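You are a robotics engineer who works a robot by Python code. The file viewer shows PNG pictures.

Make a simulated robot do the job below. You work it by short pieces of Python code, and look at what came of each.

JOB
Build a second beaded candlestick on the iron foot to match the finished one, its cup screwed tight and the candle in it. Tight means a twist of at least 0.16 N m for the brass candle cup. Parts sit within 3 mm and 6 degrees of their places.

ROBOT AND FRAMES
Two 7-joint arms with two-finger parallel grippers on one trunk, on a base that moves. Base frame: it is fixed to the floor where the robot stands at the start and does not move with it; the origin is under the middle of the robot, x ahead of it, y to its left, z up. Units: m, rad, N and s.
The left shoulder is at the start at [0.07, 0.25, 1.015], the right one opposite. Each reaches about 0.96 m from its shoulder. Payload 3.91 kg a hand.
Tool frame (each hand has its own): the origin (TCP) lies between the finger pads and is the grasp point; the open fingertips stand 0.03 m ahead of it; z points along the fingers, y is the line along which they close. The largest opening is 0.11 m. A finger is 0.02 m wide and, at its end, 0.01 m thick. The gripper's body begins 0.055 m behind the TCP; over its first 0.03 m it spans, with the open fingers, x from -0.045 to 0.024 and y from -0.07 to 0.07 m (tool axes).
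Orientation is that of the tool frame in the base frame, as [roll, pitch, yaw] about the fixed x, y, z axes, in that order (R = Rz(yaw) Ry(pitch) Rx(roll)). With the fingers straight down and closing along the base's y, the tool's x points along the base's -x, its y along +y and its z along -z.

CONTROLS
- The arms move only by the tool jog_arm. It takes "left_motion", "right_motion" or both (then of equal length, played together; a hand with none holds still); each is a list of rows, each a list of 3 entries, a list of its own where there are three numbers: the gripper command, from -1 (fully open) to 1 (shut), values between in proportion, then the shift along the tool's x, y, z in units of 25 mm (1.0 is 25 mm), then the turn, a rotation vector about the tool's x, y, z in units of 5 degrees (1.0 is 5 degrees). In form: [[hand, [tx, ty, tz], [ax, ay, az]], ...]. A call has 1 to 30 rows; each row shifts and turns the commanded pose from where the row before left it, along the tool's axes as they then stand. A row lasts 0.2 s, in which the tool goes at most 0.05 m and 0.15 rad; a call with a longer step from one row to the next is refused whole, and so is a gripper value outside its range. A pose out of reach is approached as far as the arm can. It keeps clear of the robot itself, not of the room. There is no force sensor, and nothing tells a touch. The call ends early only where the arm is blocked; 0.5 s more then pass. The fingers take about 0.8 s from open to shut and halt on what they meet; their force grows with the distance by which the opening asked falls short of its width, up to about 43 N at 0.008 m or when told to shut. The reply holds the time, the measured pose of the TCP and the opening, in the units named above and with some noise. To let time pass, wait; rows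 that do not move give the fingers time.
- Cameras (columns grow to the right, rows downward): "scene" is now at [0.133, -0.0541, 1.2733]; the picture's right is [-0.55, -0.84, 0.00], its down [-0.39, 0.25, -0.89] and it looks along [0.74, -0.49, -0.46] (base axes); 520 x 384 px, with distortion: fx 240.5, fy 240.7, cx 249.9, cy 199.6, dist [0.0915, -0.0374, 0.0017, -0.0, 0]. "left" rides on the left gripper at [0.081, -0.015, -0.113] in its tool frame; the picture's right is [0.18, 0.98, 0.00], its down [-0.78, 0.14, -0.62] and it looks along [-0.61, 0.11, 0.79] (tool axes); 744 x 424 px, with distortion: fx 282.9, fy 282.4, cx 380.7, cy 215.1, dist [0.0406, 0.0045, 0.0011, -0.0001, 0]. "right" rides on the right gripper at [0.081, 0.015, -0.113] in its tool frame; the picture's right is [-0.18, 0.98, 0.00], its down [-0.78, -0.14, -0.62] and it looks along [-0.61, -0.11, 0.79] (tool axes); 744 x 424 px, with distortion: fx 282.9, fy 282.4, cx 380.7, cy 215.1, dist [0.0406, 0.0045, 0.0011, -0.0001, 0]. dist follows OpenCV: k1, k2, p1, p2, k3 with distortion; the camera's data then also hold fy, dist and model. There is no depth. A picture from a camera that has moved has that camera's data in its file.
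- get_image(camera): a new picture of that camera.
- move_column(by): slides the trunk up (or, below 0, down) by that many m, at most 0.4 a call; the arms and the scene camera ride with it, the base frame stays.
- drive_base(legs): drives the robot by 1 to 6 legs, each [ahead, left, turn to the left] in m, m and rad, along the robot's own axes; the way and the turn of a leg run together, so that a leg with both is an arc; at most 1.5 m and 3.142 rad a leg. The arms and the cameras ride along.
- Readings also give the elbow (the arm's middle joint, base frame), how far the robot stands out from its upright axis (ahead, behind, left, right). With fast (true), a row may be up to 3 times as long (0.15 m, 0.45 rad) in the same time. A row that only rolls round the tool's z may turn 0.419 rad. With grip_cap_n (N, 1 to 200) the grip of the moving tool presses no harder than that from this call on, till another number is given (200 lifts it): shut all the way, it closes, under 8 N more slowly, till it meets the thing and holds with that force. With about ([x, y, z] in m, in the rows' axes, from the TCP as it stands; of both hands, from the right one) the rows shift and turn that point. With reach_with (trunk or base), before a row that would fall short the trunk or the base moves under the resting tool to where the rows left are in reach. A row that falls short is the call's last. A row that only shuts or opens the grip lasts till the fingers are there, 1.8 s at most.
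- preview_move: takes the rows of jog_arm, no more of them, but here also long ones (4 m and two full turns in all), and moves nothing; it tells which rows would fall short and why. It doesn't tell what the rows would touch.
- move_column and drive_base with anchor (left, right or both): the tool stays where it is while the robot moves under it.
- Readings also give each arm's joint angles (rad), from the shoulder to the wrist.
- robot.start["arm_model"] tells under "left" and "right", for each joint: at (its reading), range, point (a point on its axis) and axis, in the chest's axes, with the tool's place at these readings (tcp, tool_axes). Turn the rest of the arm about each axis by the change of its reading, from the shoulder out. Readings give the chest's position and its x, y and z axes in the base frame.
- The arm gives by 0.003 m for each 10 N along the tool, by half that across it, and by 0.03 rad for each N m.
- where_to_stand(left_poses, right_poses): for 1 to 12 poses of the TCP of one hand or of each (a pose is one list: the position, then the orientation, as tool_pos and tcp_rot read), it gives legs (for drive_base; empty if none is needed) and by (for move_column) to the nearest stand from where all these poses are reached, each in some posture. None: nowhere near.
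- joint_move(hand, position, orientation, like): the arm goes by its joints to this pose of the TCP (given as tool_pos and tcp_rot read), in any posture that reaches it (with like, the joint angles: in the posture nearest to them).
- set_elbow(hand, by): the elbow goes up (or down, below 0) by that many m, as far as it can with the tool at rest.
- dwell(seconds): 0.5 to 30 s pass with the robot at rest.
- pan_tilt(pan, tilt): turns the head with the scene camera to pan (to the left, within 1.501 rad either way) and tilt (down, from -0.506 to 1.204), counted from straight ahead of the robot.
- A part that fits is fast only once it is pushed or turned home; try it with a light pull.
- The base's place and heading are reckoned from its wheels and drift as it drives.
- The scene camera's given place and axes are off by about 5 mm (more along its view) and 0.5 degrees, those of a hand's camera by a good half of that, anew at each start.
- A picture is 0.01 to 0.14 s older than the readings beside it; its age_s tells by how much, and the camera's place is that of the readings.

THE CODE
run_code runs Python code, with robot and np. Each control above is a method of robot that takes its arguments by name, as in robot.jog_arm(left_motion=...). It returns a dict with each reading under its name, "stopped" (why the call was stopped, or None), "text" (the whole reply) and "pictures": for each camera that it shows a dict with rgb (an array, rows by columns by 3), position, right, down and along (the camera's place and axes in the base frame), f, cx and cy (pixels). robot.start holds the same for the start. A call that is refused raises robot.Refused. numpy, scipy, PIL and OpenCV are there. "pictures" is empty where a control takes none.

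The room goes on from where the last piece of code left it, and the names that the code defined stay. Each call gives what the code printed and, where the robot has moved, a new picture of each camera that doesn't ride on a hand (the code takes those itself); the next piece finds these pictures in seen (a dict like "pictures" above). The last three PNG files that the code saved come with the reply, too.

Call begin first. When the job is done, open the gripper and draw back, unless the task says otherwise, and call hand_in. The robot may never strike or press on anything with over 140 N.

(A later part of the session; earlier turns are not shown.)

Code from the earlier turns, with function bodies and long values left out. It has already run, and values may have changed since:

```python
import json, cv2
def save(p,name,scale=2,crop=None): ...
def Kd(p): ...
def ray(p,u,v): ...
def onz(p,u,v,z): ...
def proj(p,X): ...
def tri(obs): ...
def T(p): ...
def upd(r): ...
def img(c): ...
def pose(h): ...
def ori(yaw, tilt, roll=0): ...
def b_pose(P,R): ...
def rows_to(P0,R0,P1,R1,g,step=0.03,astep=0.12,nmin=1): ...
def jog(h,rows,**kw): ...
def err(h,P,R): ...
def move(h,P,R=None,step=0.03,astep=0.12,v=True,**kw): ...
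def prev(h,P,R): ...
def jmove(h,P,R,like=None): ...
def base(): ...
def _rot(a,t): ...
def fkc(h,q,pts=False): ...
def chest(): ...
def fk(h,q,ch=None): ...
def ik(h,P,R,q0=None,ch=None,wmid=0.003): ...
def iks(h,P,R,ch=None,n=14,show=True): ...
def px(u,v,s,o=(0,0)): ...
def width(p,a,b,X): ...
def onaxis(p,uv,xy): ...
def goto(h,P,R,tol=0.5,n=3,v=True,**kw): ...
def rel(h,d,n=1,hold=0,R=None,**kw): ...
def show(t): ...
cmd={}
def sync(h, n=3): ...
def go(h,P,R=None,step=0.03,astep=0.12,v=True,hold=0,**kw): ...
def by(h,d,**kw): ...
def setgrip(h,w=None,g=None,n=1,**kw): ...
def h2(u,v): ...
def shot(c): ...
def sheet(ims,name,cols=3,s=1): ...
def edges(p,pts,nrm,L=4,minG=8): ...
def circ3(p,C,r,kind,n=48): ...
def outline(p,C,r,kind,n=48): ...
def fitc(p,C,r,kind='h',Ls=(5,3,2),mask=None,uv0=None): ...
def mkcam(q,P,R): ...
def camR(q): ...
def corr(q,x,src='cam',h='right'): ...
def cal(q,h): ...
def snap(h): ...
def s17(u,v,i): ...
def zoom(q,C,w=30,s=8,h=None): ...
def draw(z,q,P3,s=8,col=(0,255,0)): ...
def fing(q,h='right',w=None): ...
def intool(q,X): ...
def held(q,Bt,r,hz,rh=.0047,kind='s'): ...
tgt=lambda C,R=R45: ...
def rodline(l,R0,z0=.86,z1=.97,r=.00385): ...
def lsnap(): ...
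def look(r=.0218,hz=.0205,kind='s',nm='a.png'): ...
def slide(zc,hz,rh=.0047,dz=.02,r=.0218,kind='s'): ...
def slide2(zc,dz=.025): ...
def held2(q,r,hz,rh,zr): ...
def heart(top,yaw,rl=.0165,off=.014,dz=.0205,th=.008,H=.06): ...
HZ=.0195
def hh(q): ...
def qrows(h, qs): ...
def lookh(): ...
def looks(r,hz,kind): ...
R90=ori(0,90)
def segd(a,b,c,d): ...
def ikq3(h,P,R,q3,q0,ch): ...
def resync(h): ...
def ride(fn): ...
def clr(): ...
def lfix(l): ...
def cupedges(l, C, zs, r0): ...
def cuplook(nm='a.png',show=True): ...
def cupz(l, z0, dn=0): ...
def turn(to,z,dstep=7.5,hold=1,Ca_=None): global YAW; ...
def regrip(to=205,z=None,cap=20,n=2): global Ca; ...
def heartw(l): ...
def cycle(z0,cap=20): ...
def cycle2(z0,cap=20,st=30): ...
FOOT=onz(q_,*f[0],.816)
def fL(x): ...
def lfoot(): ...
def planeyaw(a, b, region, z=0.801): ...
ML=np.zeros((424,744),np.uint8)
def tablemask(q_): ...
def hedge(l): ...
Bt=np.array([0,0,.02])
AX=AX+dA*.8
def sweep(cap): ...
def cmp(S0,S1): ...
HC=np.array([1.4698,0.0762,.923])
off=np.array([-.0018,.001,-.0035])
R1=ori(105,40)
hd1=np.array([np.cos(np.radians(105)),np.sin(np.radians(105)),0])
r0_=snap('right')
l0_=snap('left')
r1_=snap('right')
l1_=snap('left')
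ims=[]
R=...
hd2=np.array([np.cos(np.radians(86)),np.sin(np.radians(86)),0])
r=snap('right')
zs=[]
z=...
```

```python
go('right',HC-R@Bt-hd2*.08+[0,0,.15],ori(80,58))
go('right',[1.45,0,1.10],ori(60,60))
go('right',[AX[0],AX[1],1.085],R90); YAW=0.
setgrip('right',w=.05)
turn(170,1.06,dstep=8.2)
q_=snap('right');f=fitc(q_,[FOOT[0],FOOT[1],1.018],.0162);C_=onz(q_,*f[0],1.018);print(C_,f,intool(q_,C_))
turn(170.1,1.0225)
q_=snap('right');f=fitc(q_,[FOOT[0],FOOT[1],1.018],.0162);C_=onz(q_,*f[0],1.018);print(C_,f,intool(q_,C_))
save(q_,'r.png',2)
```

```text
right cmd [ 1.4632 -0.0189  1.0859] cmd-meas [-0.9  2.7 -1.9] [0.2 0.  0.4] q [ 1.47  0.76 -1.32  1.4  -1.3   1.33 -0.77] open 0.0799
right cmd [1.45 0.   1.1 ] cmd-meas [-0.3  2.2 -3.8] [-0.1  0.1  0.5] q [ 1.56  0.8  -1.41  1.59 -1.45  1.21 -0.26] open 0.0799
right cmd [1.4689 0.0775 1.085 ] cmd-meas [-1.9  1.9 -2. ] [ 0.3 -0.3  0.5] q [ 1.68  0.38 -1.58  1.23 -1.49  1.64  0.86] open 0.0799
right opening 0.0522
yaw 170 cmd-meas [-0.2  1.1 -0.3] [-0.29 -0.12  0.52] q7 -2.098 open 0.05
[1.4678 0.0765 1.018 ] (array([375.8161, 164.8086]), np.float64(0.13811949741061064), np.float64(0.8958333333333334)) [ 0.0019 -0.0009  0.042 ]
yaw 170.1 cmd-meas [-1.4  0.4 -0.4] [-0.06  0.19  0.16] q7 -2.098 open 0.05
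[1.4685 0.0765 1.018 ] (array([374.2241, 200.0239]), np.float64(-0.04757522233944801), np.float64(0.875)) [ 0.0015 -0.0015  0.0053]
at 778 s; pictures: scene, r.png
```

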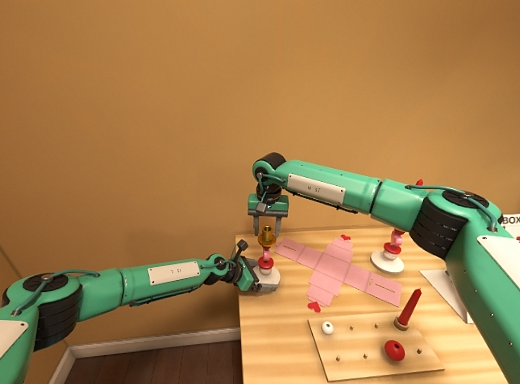

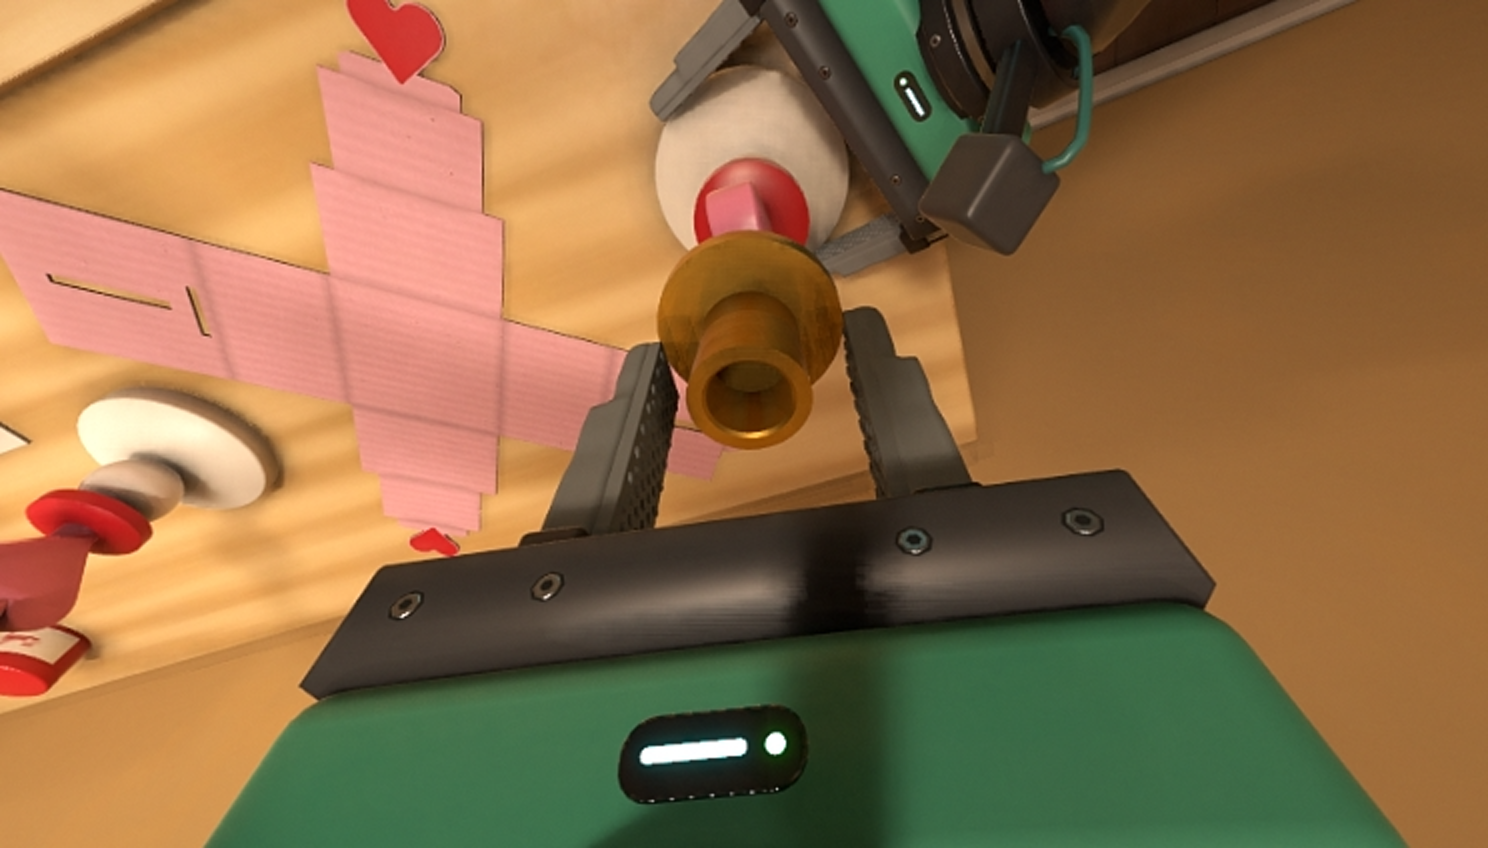

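```python
l_ref=snap('left')
setgrip('right',g=1,n=3,grip_cap_n=20)
ims=[snap('left')]
for y in (130,90,50,10):
    turn(y,1.0225-(170-y)/360*.001); l=snap('left');ims.append(l);print(planeyaw(l_ref,l,ML))
setgrip('right',w=.05,n=2);ims.append(snap('left'))
turn(120,1.0225,dstep=8.2)
q_=snap('right');f=fitc(q_,[FOOT[0],FOOT[1],1.018],.0162);C_=onz(q_,*f[0],1.018);print(C_,f,intool(q_,C_))
sheet([i['rgb'][:220,250:700] for i in ims],'z.png',3)
```

```text
right opening 0.0312
yaw 130 cmd-meas [-2.2  2.  -2.4] [ 0.29 -0.17  0.28] q7 -1.401 open 0.0308
(np.float64(0.024), array([-0.64, -0.29]), 31, np.float64(0.162))
yaw 90 cmd-meas [-0.8  1.3 -2. ] [ 0.11 -0.03  0.05] q7 -0.707 open 0.0308
(np.float64(0.437), array([-1.89, -0.66]), 31, np.float64(0.355))
yaw 50 cmd-meas [-0.5  1.1 -1.9] [ 0.07 -0.1   0.21] q7 -0.005 open 0.0308
(np.float64(0.837), array([-2.93, -0.53]), 31, np.float64(0.425))
yaw 10 cmd-meas [-1.3  0.8 -1.1] [ 0.28 -0.07  0.14] q7 0.691 open 0.0308
(np.float64(0.981), array([-3.32, -0.54]), 31, np.float64(0.449))
right opening 0.0496
yaw 120 cmd-meas [-3.   0.4 -1.1] [-0.2   0.12  0.42] q7 -1.225 open 0.0496
[1.4675 0.0749 1.018 ] (array([368.9091, 204.1294]), np.float64(-0.31002413964692505), np.float64(0.31249999999999994)) [-0.0005 -0.0047  0.0053]
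at 791 s; pictures: scene, z.png
```

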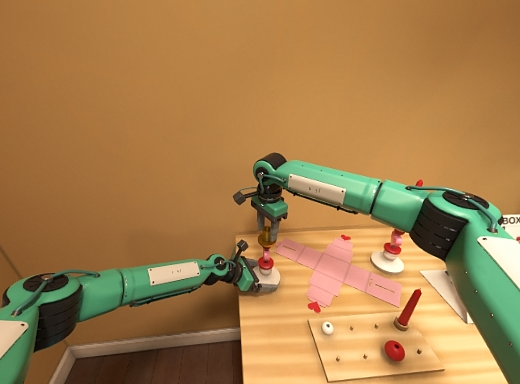

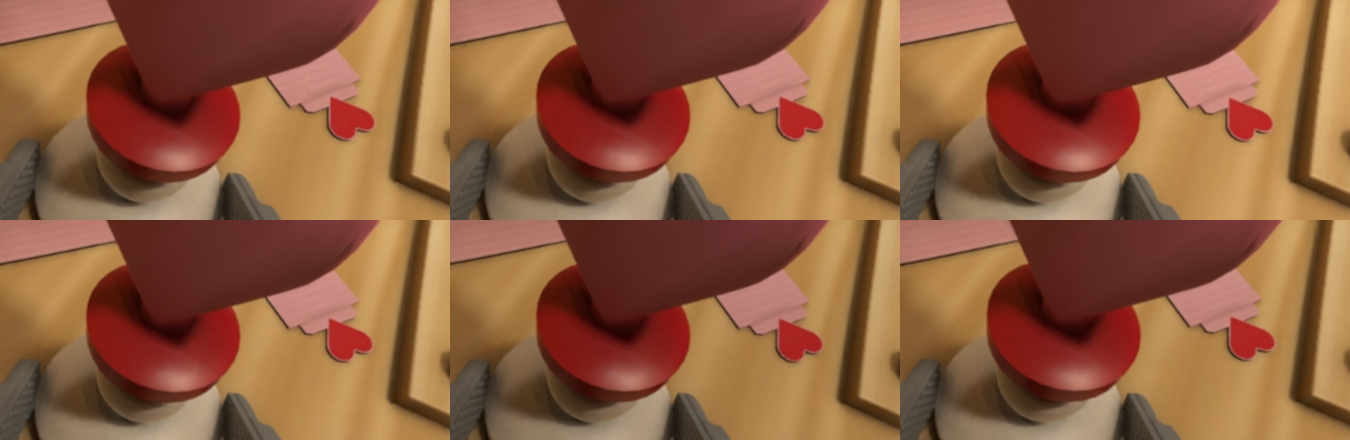

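```python
q_=snap('right');l=snap('left');print(planeyaw(l_ref,l,ML), err('left',*cmd['left']), l_ref['tool'][0], l['tool'][0])
f=fitc(q_,[FOOT[0],FOOT[1],1.018],.0162,Ls=(8,5,3,2));C_=onz(q_,*f[0],1.018);print(C_,f,intool(q_,C_))
z=zoom(q_,C_,70,6);draw(z,q_,circ3(C_,.0162),6);draw(z,q_,fing(q_),6,(255,0,255));save(z[0],'z.png',1)
```

```text
(np.float64(-0.092), array([0.2 , 0.17]), 31, np.float64(0.14)) (array([-0.7796,  0.8961, -1.2882]), array([0.2475, 0.109 , 0.0439])) [1.4639 0.0907 0.8286] [1.4641 0.0911 0.8283]
[1.4692 0.0764 1.018 ] (array([372.9122, 202.735 ]), np.float64(-3.112773004896179), np.float64(0.375)) [ 0.     -0.0025  0.0053]
Traceback (most recent call last):
  File "code108", line 3, in <module>
    z=zoom(q_,C_,70,6);draw(z,q_,circ3(C_,.0162),6);draw(z,q_,fing(q_),6,(255,0,255));save(z[0],'z.png',1)
                                 ~~~~~^^^^^^^^^^
TypeError: circ3() missing 2 required positional arguments: 'r' and 'kind'
at 791 s; pictures: none, as the robot has not moved
```

```python
def ring(C,r,n=36): a=np.arange(n)*2*np.pi/n;return np.array(C)+r*np.c_[np.cos(a),np.sin(a),0*a]
z=zoom(q_,C_,70,6);draw(z,q_,ring([1.4685,.0765,1.018],.0162),6);draw(z,q_,fing(q_),6,(255,0,255));save(z[0],'z.png',1);print(intool(q_,[1.4685,.0765,1.018]),q_['tool'][0],err('right',*cmd['right']))
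```

```text
[ 0.0004 -0.0031  0.0053] [1.4714 0.0776 1.0233] (array([-2.9617,  0.3813, -1.1   ]), array([-0.2017,  0.1217,  0.4239]))
at 791 s; pictures: z.png
```

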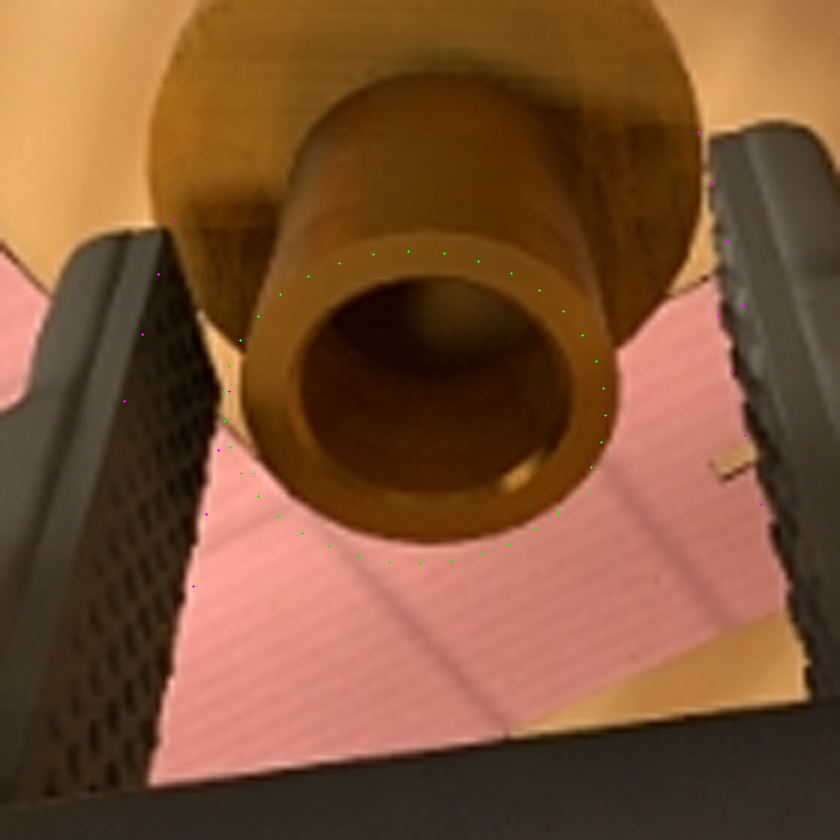

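```python
l_ref=snap('left')
setgrip('right',g=1,n=3,grip_cap_n=30)
ims=[]
for y in (80,40,10,-5,-15,-25,-35,-45):
    turn(y,1.022,dstep=7.5 if y>0 else 3.4); l=snap('left');ims.append(l);print(planeyaw(l_ref,l,ML),err('left',*cmd['left'])[1])
sheet([i['rgb'][:200,320:680] for i in ims],'z.png',4)
```

```text
right opening 0.0306
yaw 80 cmd-meas [-2.1  1.8 -1.6] [ 0.36 -0.27 -0.04] q7 -0.536 open 0.0303
(np.float64(0.539), array([-2.7 , -0.66]), 32, np.float64(0.326)) [ 0.2986 -0.3611  0.2094]
yaw 40 cmd-meas [-0.3  3.  -2.3] [-0.   -0.23  0.18] q7 0.169 open 0.0303
(np.float64(0.089), array([-0.63,  0.19]), 32, np.float64(0.14)) [ 0.1934 -0.0777  0.2388]
yaw 10 cmd-meas [-0.8  1.6 -1.5] [ 0.42  0.13 -0.26] q7 0.688 open 0.0303
(np.float64(0.315), array([-1.81, -0.62]), 32, np.float64(0.365)) [ 0.2772 -0.3046  0.2841]
yaw -5 cmd-meas [-1.2  2.  -1.5] [ 0.24 -0.31  0.1 ] q7 0.949 open 0.0306
(np.float64(0.366), array([-1.95, -0.22]), 32, np.float64(0.296)) [ 0.1373 -0.4217  0.3234]
yaw -15 cmd-meas [-0.7  1.3 -1.3] [ 0.18 -0.11  0.24] q7 1.133 open 0.0306
(np.float64(0.213), array([-1.28, -0.29]), 32, np.float64(0.335)) [ 0.3098 -0.2281  0.3015]
yaw -25 cmd-meas [-0.5  1.6 -1.2] [ 0.39 -0.06  0.04] q7 1.306 open 0.0306
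(np.float64(0.016), array([-0.84,  0.05]), 32, np.float64(0.222)) [ 0.1705 -0.183   0.4992]
yaw -35 cmd-meas [-1.7  0.7 -0.8] [ 0.26 -0.18 -0.22] q7 1.471 open 0.0306
(np.float64(0.275), array([-1.87, -0.33]), 32, np.float64(0.354)) [ 0.073  -0.4133  0.3319]
yaw -45 cmd-meas [-1.3  0.5 -0.6] [ 0.15 -0.23 -0.19] q7 1.648 open 0.0306
(np.float64(0.064), array([-0.99, -0.08]), 32, np.float64(0.264)) [ 0.1915 -0.2398  0.4818]
at 802 s; pictures: scene, z.png
```

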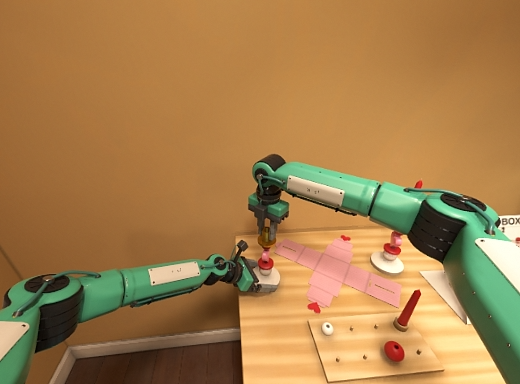

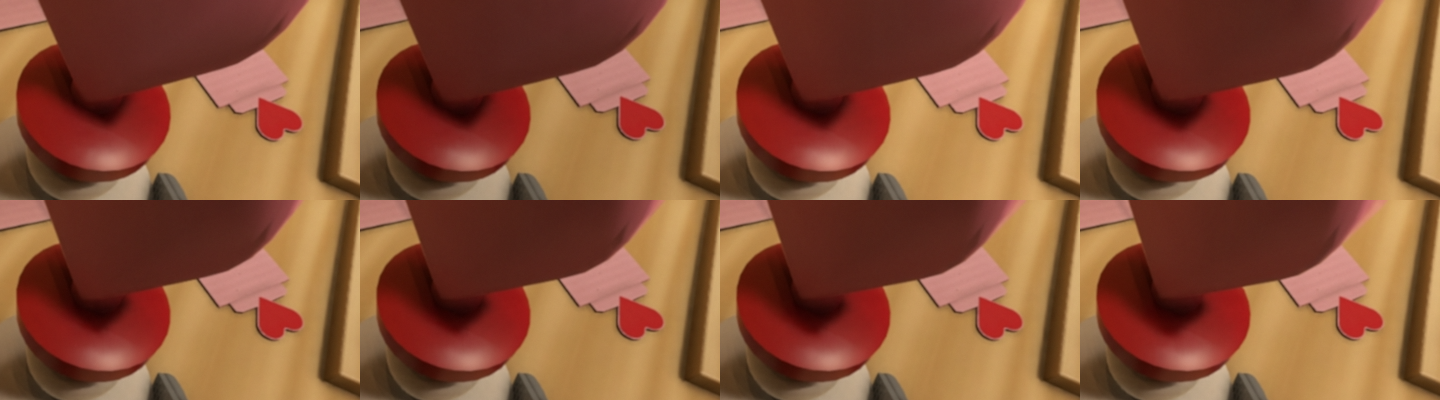

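```python
def hedge(l):
    # column of the heart's right-hand edge at a few rows of the left camera
    im=l['rgb'].astype(float);out=[]
    for v in (8,20,32):
        row=im[v-1:v+2,540:680].mean(0);g=row[:,1]-row[:,2];k=np.argmax(np.convolve(np.gradient(g),np.ones(3),'same'));out.append(540+k)
    return out
print([hedge(i) for i in ims])
ims2=[];rs=[snap('right')]
for y in (-52,-59,-66,-73,-80):
    turn(y,1.022,dstep=3.5); l=snap('left');ims2.append(l);rs.append(snap('right'));print(planeyaw(l_ref,l,ML),err('left',*cmd['left'])[1],hedge(l))
sheet([i['rgb'][:200,320:680] for i in ims[-3:]+ims2],'z.png',4)
sheet([cv2.resize(i['rgb'][100:240,305:445],None,fx=3.4,fy=3.4,interpolation=cv2.INTER_CUBIC) for i in rs],'y.png',3)
```

```text
[[np.int64(622), np.int64(613), np.int64(602)], [np.int64(622), np.int64(613), np.int64(603)], [np.int64(620), np.int64(611), np.int64(602)], [np.int64(618), np.int64(609), np.int64(599)], [np.int64(617), np.int64(607), np.int64(598)], [np.int64(617), np.int64(607), np.int64(596)], [np.int64(619), np.int64(606), np.int64(595)], [np.int64(620), np.int64(607), np.int64(594)]]
yaw -52 cmd-meas [-1.2  0.9 -0.5] [ 0.24 -0.22 -0.49] q7 1.759 open 0.0307
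(np.float64(-0.07), array([-0.66,  0.15]), 32, np.float64(0.178)) [ 0.0319 -0.1368  0.3532] [np.int64(621), np.int64(608), np.int64(594)]
yaw -59 cmd-meas [-1.2  2.6 -2. ] [ 0.36 -0.15 -0.67] q7 1.881 open 0.0314
(np.float64(-0.405), array([0.14, 0.29]), 32, np.float64(0.1)) [ 0.1085 -0.0123  0.5512] [np.int64(622), np.int64(608), np.int64(595)]
yaw -66 cmd-meas [-0.7  2.7 -1.9] [-0.08  0.19 -0.11] q7 2.016 open 0.0319
(np.float64(-0.464), array([0.55, 0.5 ]), 32, np.float64(0.083)) [0.1298 0.0978 0.4537] [np.int64(622), np.int64(609), np.int64(595)]
yaw -73 cmd-meas [-0.7  2.8 -2.1] [ 0.19 -0.04 -0.35] q7 2.135 open 0.0318
(np.float64(-0.215), array([0.36, 0.33]), 32, np.float64(0.076)) [0.0758 0.0786 0.3391] [np.int64(622), np.int64(609), np.int64(594)]
yaw -80 cmd-meas [-0.6  0.  -0.4] [ 0.26 -0.16  0.16] q7 2.262 open 0.0307
(np.float64(0.031), array([0.36, 0.17]), 32, np.float64(0.052)) [ 0.0547 -0.0315  0.0928] [np.int64(622), np.int64(608), np.int64(594)]
at 806 s; pictures: scene, z.png, y.png
```

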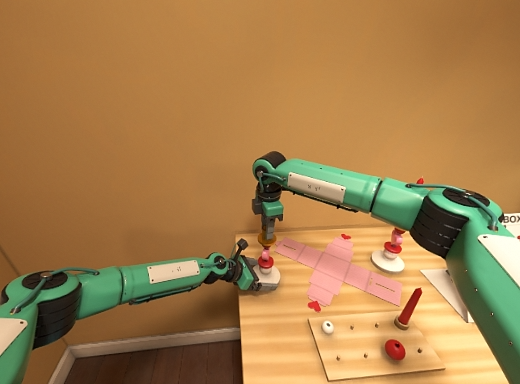

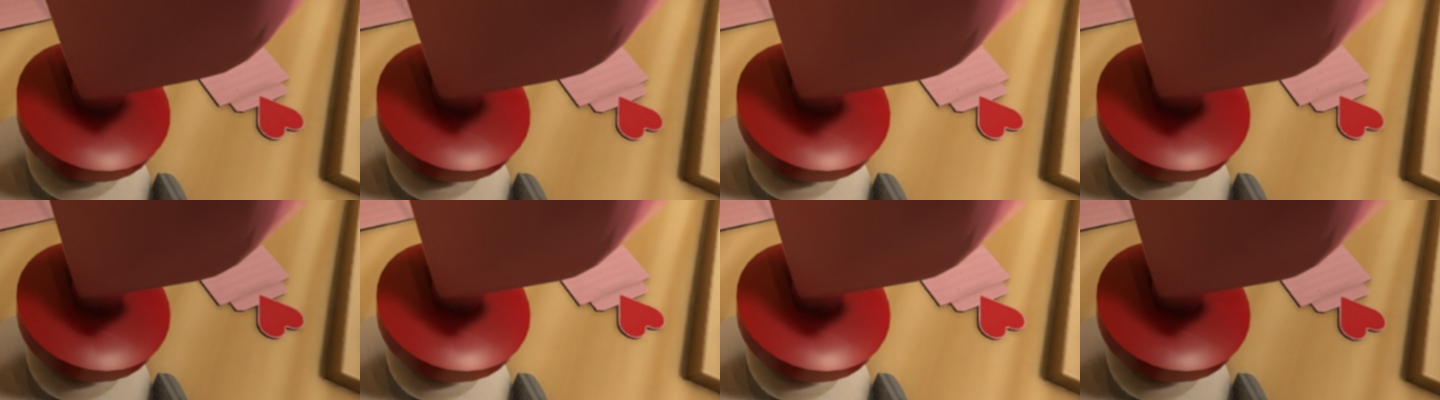

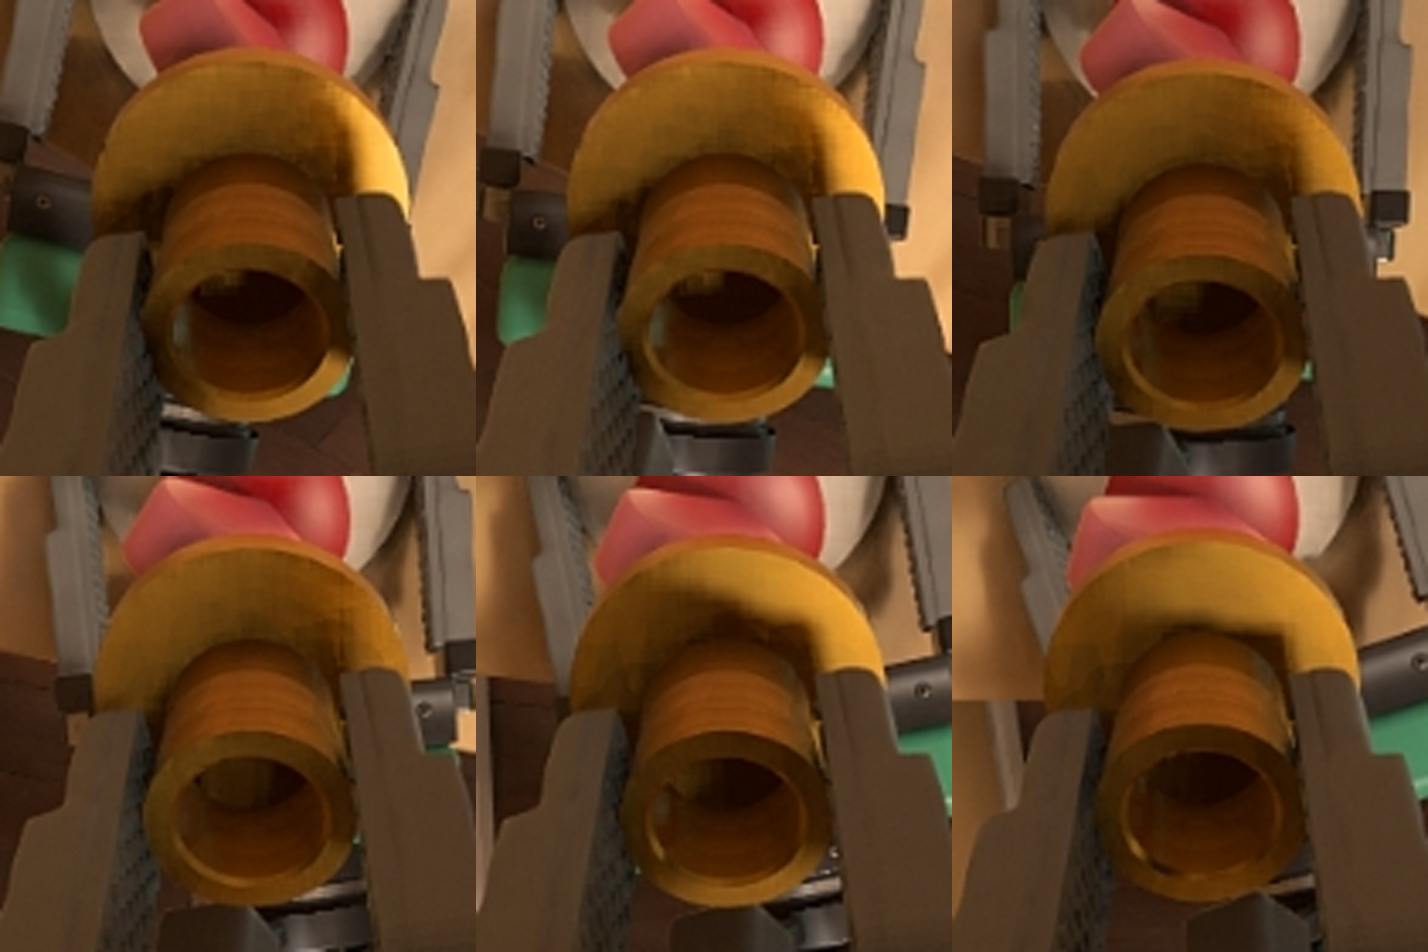

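```python
setgrip('right',w=.05,n=2)
turn(-20,1.022,dstep=8.2,hold=2)
q_=snap('right');f=fitc(q_,[1.4695,.077,1.017],.0162,Ls=(5,3,2));C_=onz(q_,*f[0],1.017);print(C_,f,intool(q_,C_))
l_ref=snap('left');print(err('left',*cmd['left'])[1],hedge(l_ref))
setgrip('right',g=1,n=3,grip_cap_n=30)
l=snap('left');print(planeyaw(l_ref,l,ML),err('left',*cmd['left'])[1],hedge(l))
for y in (-24,-28,-32,-36,-40,-44):
    turn(y,1.022,dstep=2); l=snap('left');print(planeyaw(l_ref,l,ML),err('left',*cmd['left'])[1],hedge(l))
```

```text
right opening 0.05
yaw -20 cmd-meas [-2.   1.3 -1.2] [ 0.19 -0.25  0.51] q7 1.22 open 0.05
[1.4705 0.0758 1.017 ] (array([379.989 , 201.2522]), np.float64(0.3014897978787612), np.float64(0.8749999999999999)) [-0.0001  0.0011  0.0059]
[ 0.1833  0.1179 -0.0047] [np.int64(622), np.int64(608), np.int64(593)]
right opening 0.0315
(np.float64(0.03), array([-0.06,  0.03]), 27, np.float64(0.056)) [ 0.1086  0.1554 -0.1593] [np.int64(622), np.int64(608), np.int64(594)]
yaw -24 cmd-meas [-1.8  2.4 -2. ] [ 0.14 -0.19 -0.51] q7 1.272 open 0.0314
(np.float64(-0.303), array([-0.26,  0.1 ]), 27, np.float64(0.088)) [0.1399 0.0696 0.2731] [np.int64(621), np.int64(608), np.int64(594)]
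yaw -28 cmd-meas [-0.7  2.1 -1.9] [-0.26 -0.06 -0.15] q7 1.353 open 0.0315
(np.float64(-0.403), array([-0.32,  0.14]), 27, np.float64(0.06)) [0.14   0.0695 0.3877] [np.int64(622), np.int64(608), np.int64(594)]
yaw -32 cmd-meas [-1.3  2.5 -1.9] [-0.3  -0.09 -0.14] q7 1.421 open 0.0316
(np.float64(-0.399), array([-0.31,  0.13]), 27, np.float64(0.068)) [0.14   0.0695 0.3877] [np.int64(621), np.int64(608), np.int64(594)]
yaw -36 cmd-meas [-1.6  2.7 -1.8] [-0.09 -0.29  0.1 ] q7 1.492 open 0.0315
(np.float64(-0.388), array([-0.33,  0.15]), 27, np.float64(0.068)) [0.14   0.0695 0.3877] [np.int64(621), np.int64(608), np.int64(594)]
yaw -40 cmd-meas [-1.1  2.4 -1.8] [0.   0.15 0.28] q7 1.569 open 0.0313
(np.float64(-0.321), array([-0.33,  0.19]), 27, np.float64(0.08)) [0.14   0.0695 0.3877] [np.int64(622), np.int64(608), np.int64(595)]
yaw -44 cmd-meas [-1.1  2.5 -1.8] [ 0.02 -0.02  0.29] q7 1.639 open 0.0309
(np.float64(-0.249), array([-0.31,  0.18]), 27, np.float64(0.072)) [0.1399 0.0696 0.2731] [np.int64(622), np.int64(608), np.int64(594)]
at 815 s; pictures: scene
```

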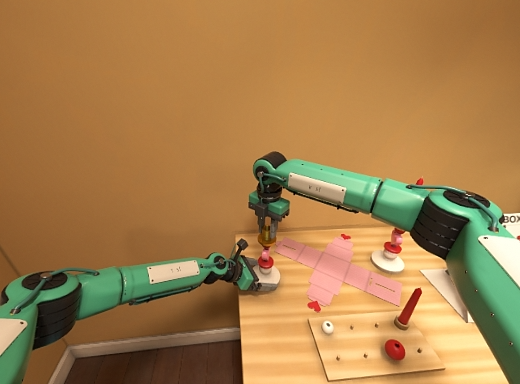

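```python
setgrip('right',w=.05,n=2)
turn(-43.9,1.075,hold=1)
cs=[]
for y in (-40,0,40):
    turn(y,1.075,hold=2)
    q_=snap('right');f=fitc(q_,[1.4695,.0765,1.017],.0162,Ls=(5,3,2));C_=onz(q_,*f[0],1.017);print(C_,f);cs.append(q_)
go('right',[1.40,-0.02,1.10],ori(20,75))
go('right',[1.30,-0.14,1.08],ori(0,70))
r=snap('right');save(r,'r.png',2)
```

```text
right opening 0.0499
yaw -43.9 cmd-meas [-1.5  0.8 -1.3] [ 0.03 -0.1   0.39] q7 1.635 open 0.0499
yaw -40 cmd-meas [-1.9  0.9 -1. ] [ 0.05 -0.26  0.45] q7 1.566 open 0.0499
[1.4699 0.077  1.017 ] (array([378.1499, 156.4018]), np.float64(0.18690705660914037), np.float64(0.8541666666666666))
yaw 0 cmd-meas [-3.2  1.2  0.1] [-0.03 -0.17  0.34] q7 0.864 open 0.0499
[1.4699 0.0763 1.017 ] (array([379.5951, 156.9709]), np.float64(0.34900897165223377), np.float64(0.75))
yaw 40 cmd-meas [-3.7  1.5  0.3] [-0.15 -0.05  0.29] q7 0.166 open 0.0499
[1.4701 0.0772 1.017 ] (array([375.9608, 157.3437]), np.float64(0.3378921020381817), np.float64(0.8125))
right cmd [ 1.4  -0.02  1.1 ] cmd-meas [ 0.3  1.5 -0.1] [-0.   0.2  0.5] q [ 1.66  0.79 -1.49  1.76 -1.65  1.48  0.63] open 0.0499
right cmd [ 1.3  -0.14  1.08] cmd-meas [-0.2 -0.2  1. ] [-0.2  0.1  0.2] q [ 1.61  1.2  -1.47  2.13 -1.77  1.47  0.95] open 0.0499
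at 823 s; pictures: scene, r.png
```

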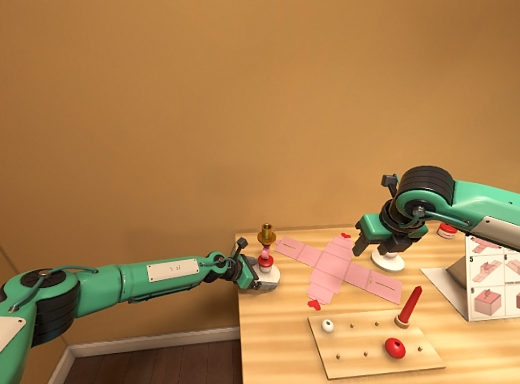

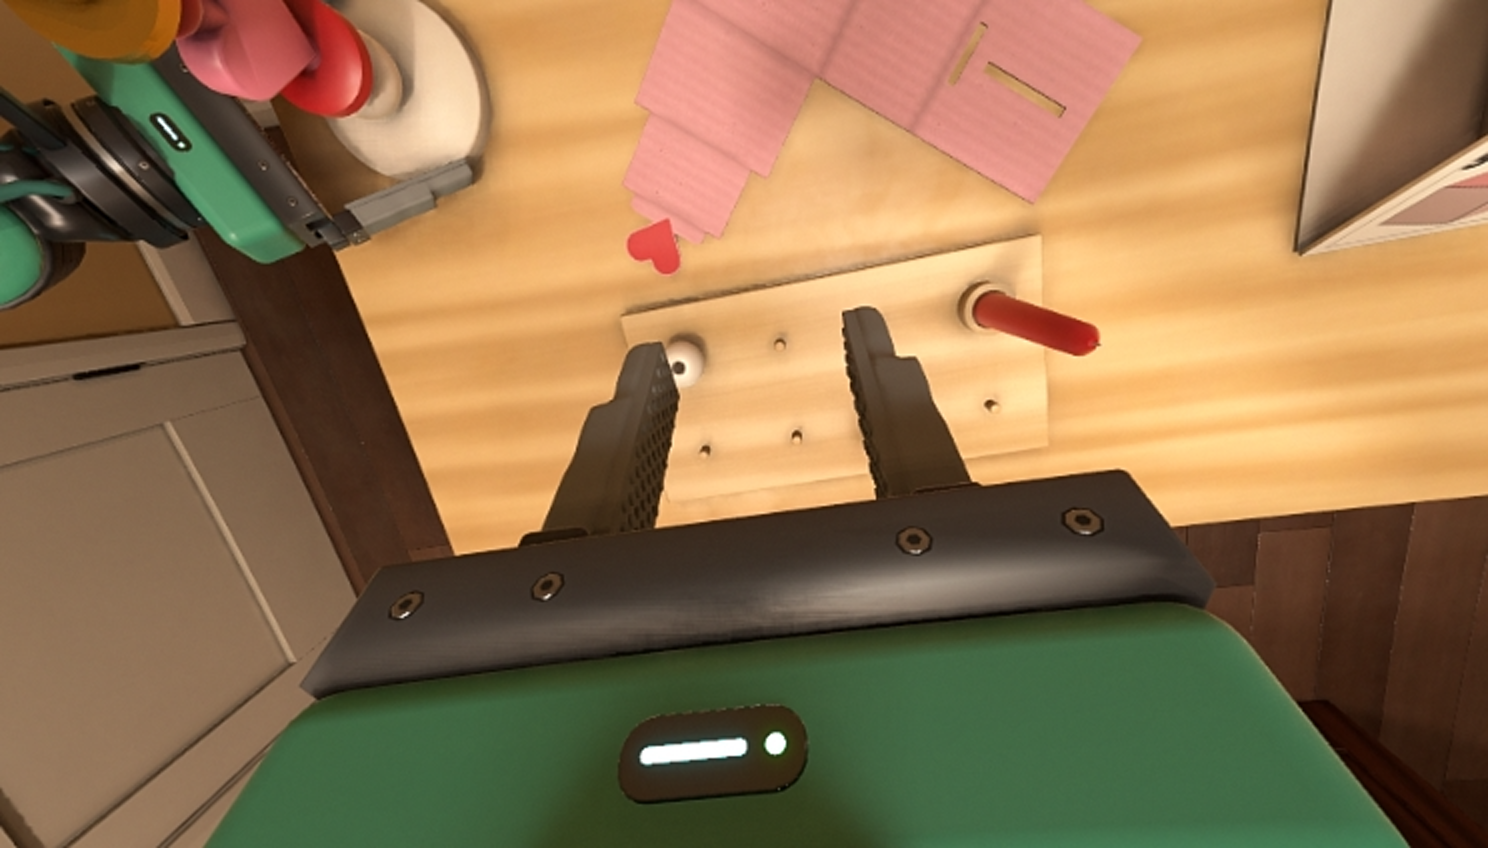

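```python
CUP=np.array([1.470,.0768,1.017])
v0=r
CA=np.array([1.275,-.275,.89]);RC=ori(45,38);hc=np.array([np.cos(np.pi/4),np.sin(np.pi/4),0])
go('right',[1.21,-0.22,1.09],ori(10,60))
v1=snap('right')
prev('right',CA-hc*.10+[0,0,.12],RC)
save(v1,'r.png',2)
```

```text
right cmd [ 1.21 -0.22  1.09] cmd-meas [-0.  -0.1 -0.8] [0.1 0.1 0.2] q [ 1.57  1.65 -1.42  2.36 -1.75  1.23  0.58] open 0.0499
every row is in reach
at 825 s; pictures: scene, r.png
```

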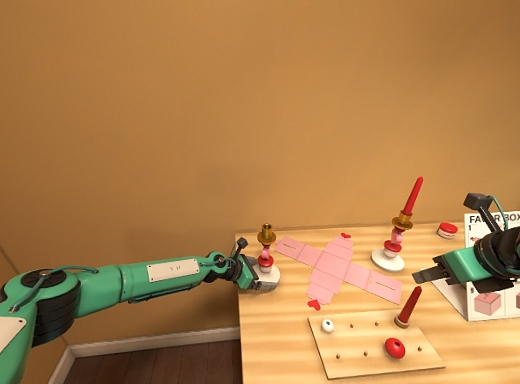

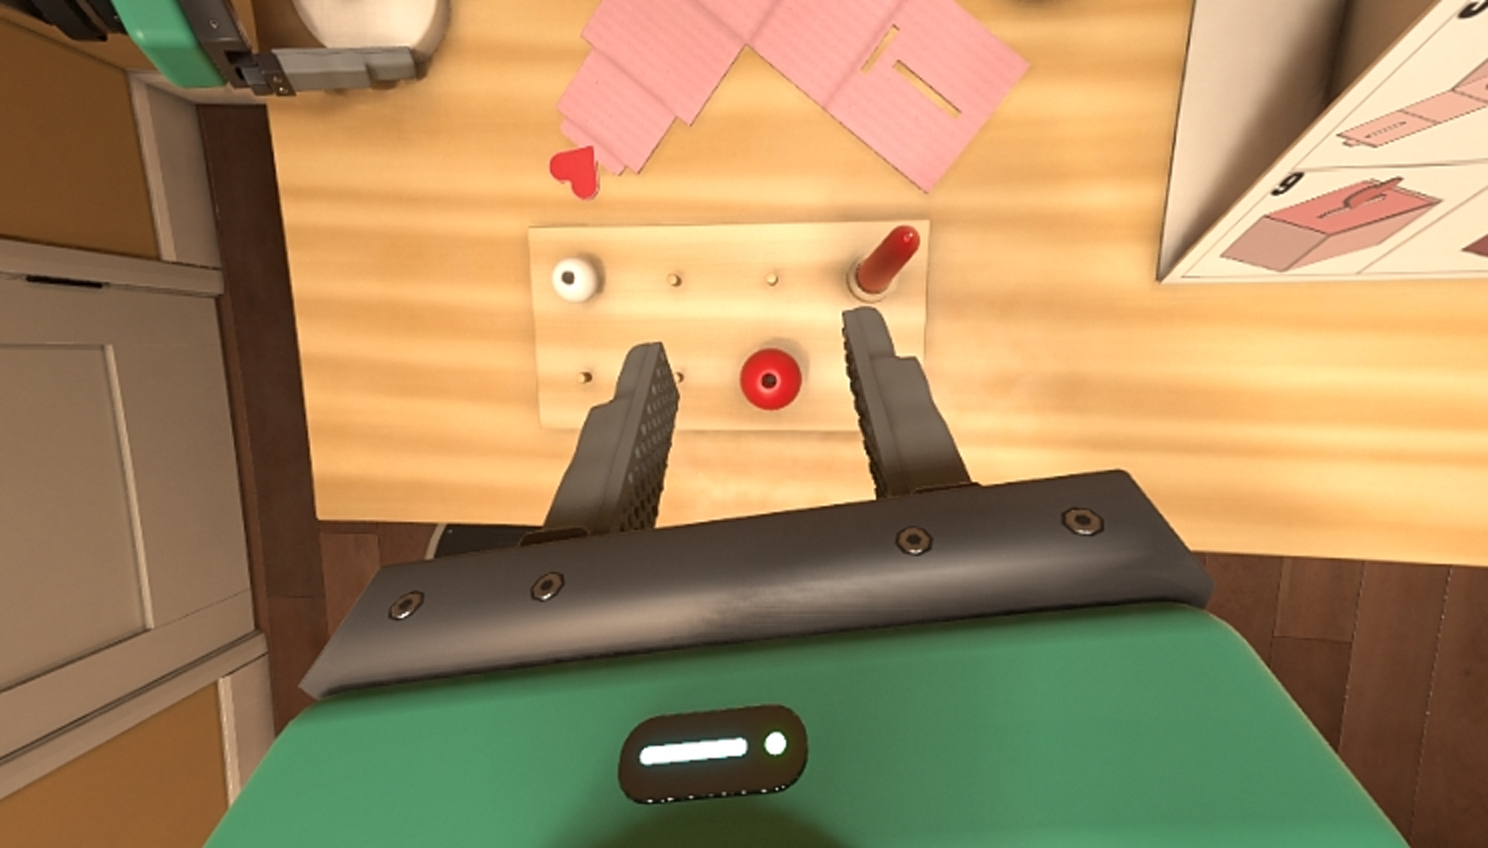

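```python
go('right',CA-hc*.10+[0,0,.13],RC)
v2=snap('right')
go('right',CA-hc*.085+[0,0,.02],RC,hold=1)
v3=snap('right')
save(v3,'r.png',2)
zs=[]
for v in (v0,v1,v2,v3):
    z=zoom(v,CA+[0,0,0],90,4)
    for h,rr in ((.83,.0105),(.89,.0095),(.95,.008)): draw(z,v,ring([CA[0],CA[1],h],rr,20),4)
    zs.append(z[0])
sheet(zs,'z.png',2)
```

```text
right cmd [ 1.2043 -0.3457  1.02  ] cmd-meas [ 1.7 -1.1 -0.8] [0.  0.2 0.5] q [ 1.62  1.89 -1.77  1.93 -0.85  0.84 -1.09] open 0.0499
right cmd [ 1.2149 -0.3351  0.91  ] cmd-meas [ 1.6  1.6 -3.7] [0.1 0.  0.3] q [ 1.58  1.77 -2.06  1.84 -0.66  0.59 -1.42] open 0.0499
at 828 s; pictures: scene, r.png, z.png
```

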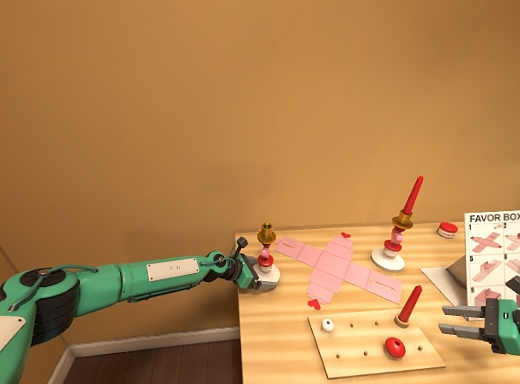

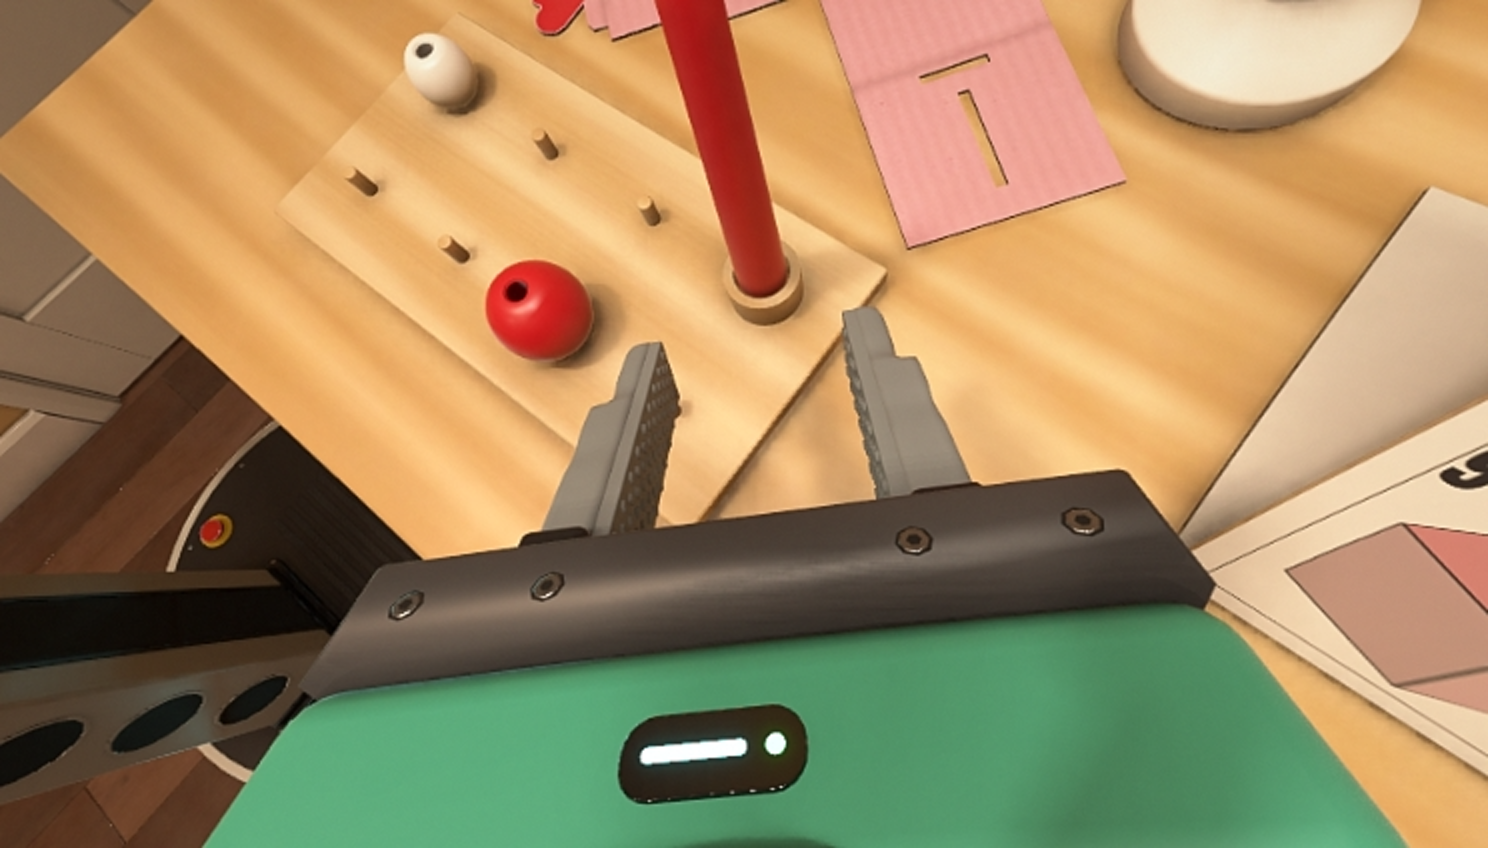

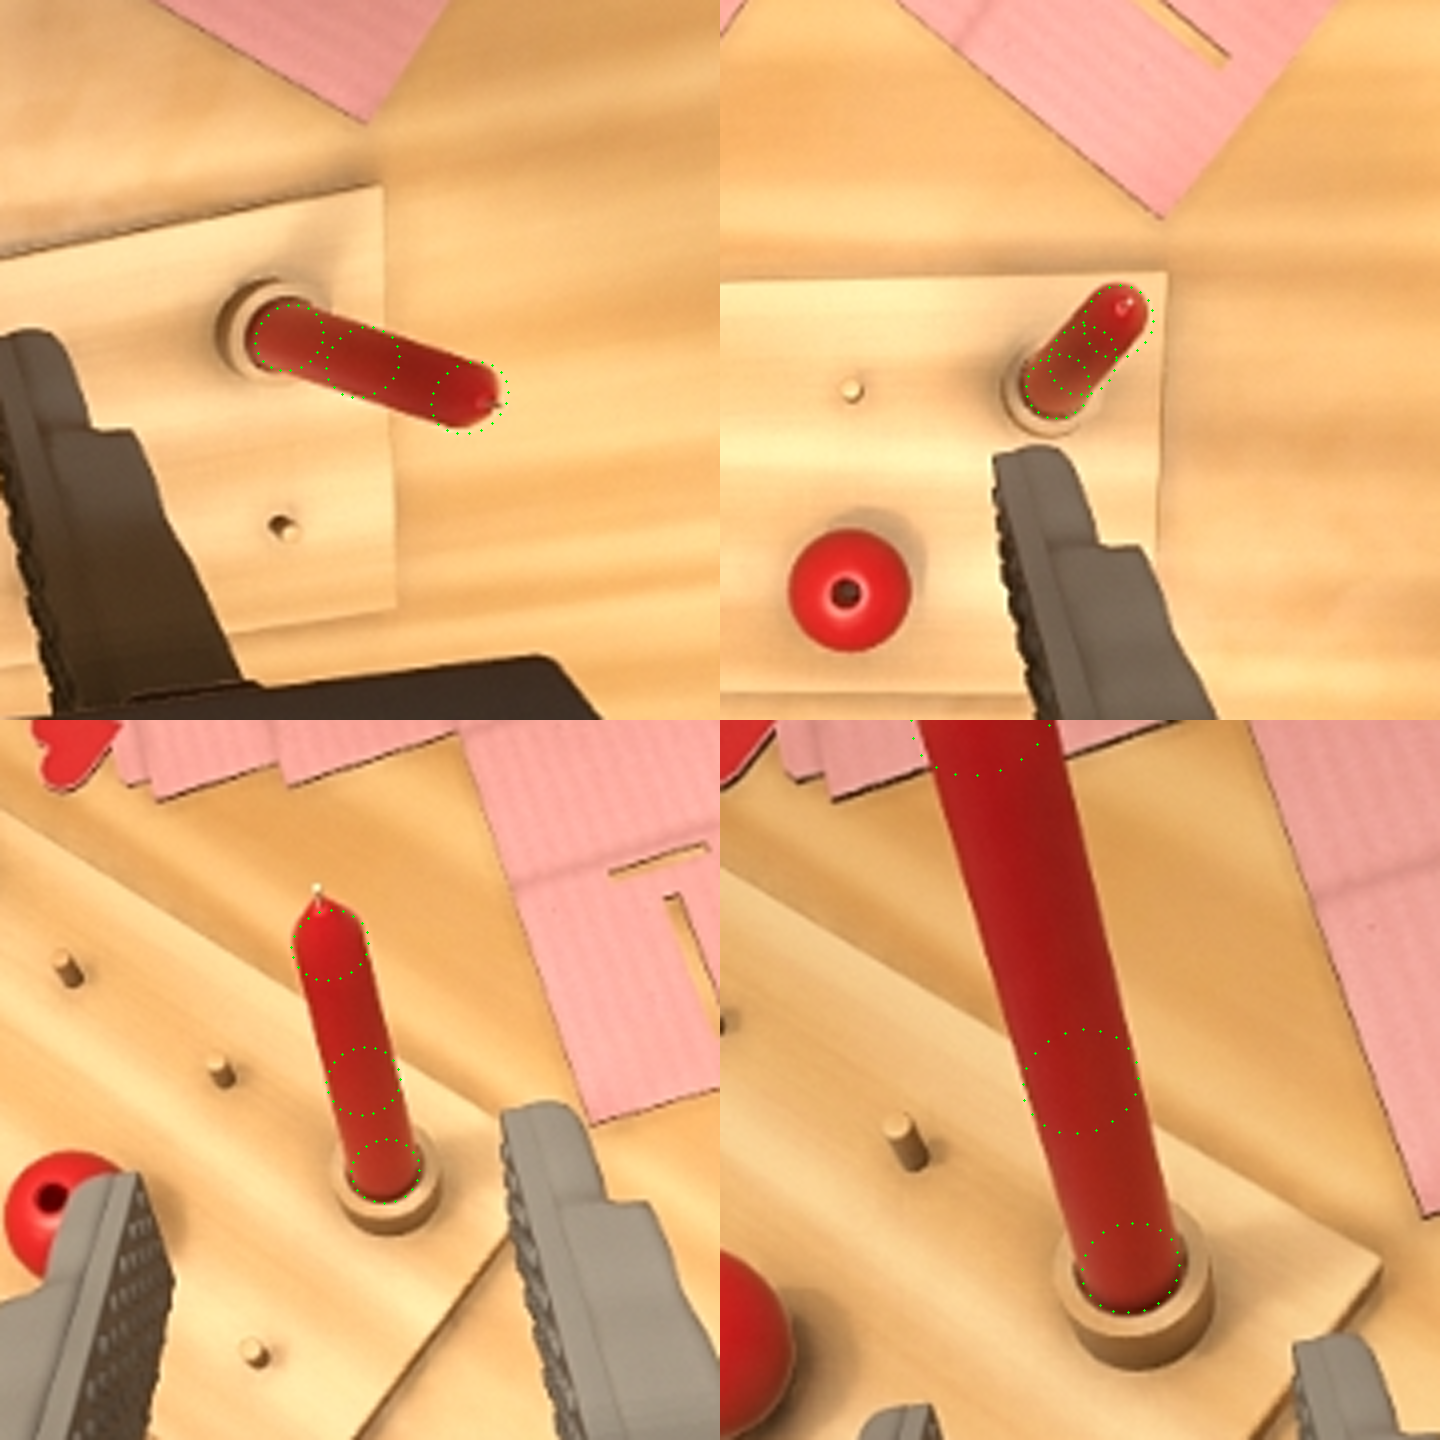

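```python
CA=np.array([1.275,-.275,.885]);Ct=np.array([0,0,.005])
go('right',CA-RC@Ct-hc*.04+[0.001,0.001,-.002],RC,step=.015)
go('right',CA-RC@Ct+[0.0,0.001,-.002],RC,step=.012,hold=1)
v4=snap('right');print(intool(v4,CA))
z=zoom(v4,CA,110,4)
for h,rr in ((.83,.0108),(.885,.0092),(.92,.008)): draw(z,v4,ring([CA[0],CA[1],h],rr,20),4)
draw(z,v4,fing(v4),4,(255,0,255));save(z[0],'z.png',1)
```

```text
right cmd [ 1.2449 -0.3051  0.8861] cmd-meas [ 0.1  0.6 -1.8] [ 0.  -0.   0.2] q [ 1.57  1.64 -2.12  1.82 -0.57  0.47 -1.47] open 0.0499
right cmd [ 1.2722 -0.2768  0.8861] cmd-meas [ 0.1 -0.7 -1.4] [0.1 0.1 0.5] q [ 1.55  1.56 -2.11  1.82 -0.6   0.4  -1.4 ] open 0.0499
[0.     0.0013 0.0033]
at 831 s; pictures: scene, z.png
```

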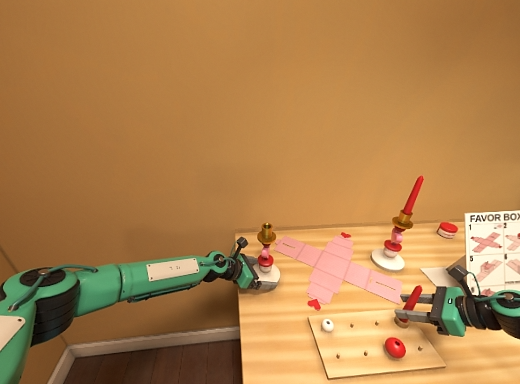

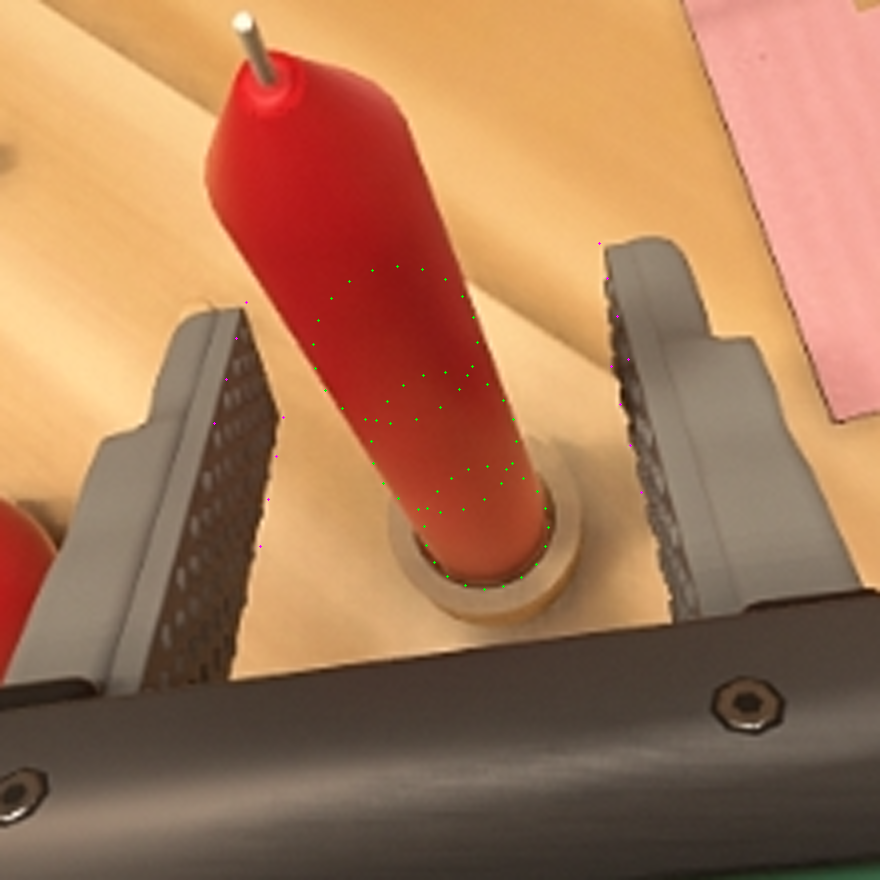

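```python
setgrip('right',g=1,n=3,grip_cap_n=18)
g0=snap('right')
by('right',[0,0,.012],step=.004,hold=1);g1=snap('right')
by('right',[0,0,.05],step=.008,hold=1);g2=snap('right')
sheet([i['rgb'][50:290,260:500] for i in (g0,g1,g2)],'z.png',3,2)
print(g0['tool'][0],g2['tool'][0])
```

```text
right opening 0.018
right cmd [ 1.2722 -0.2768  0.8981] cmd-meas [-1.  -0.2 -1. ] [ 0.1 -0.2  0.3] q [ 1.56  1.57 -2.09  1.84 -0.68  0.42 -1.3 ] open 0.018
right cmd [ 1.2722 -0.2768  0.9481] cmd-meas [ 0.9  1.9 -0. ] [ 0.1 -0.2  0.3] q [ 1.6   1.64 -1.98  1.9  -0.87  0.52 -1.08] open 0.018
[ 1.2732 -0.2762  0.8874] [ 1.2717 -0.2779  0.9488]
at 836 s; pictures: scene, z.png
```

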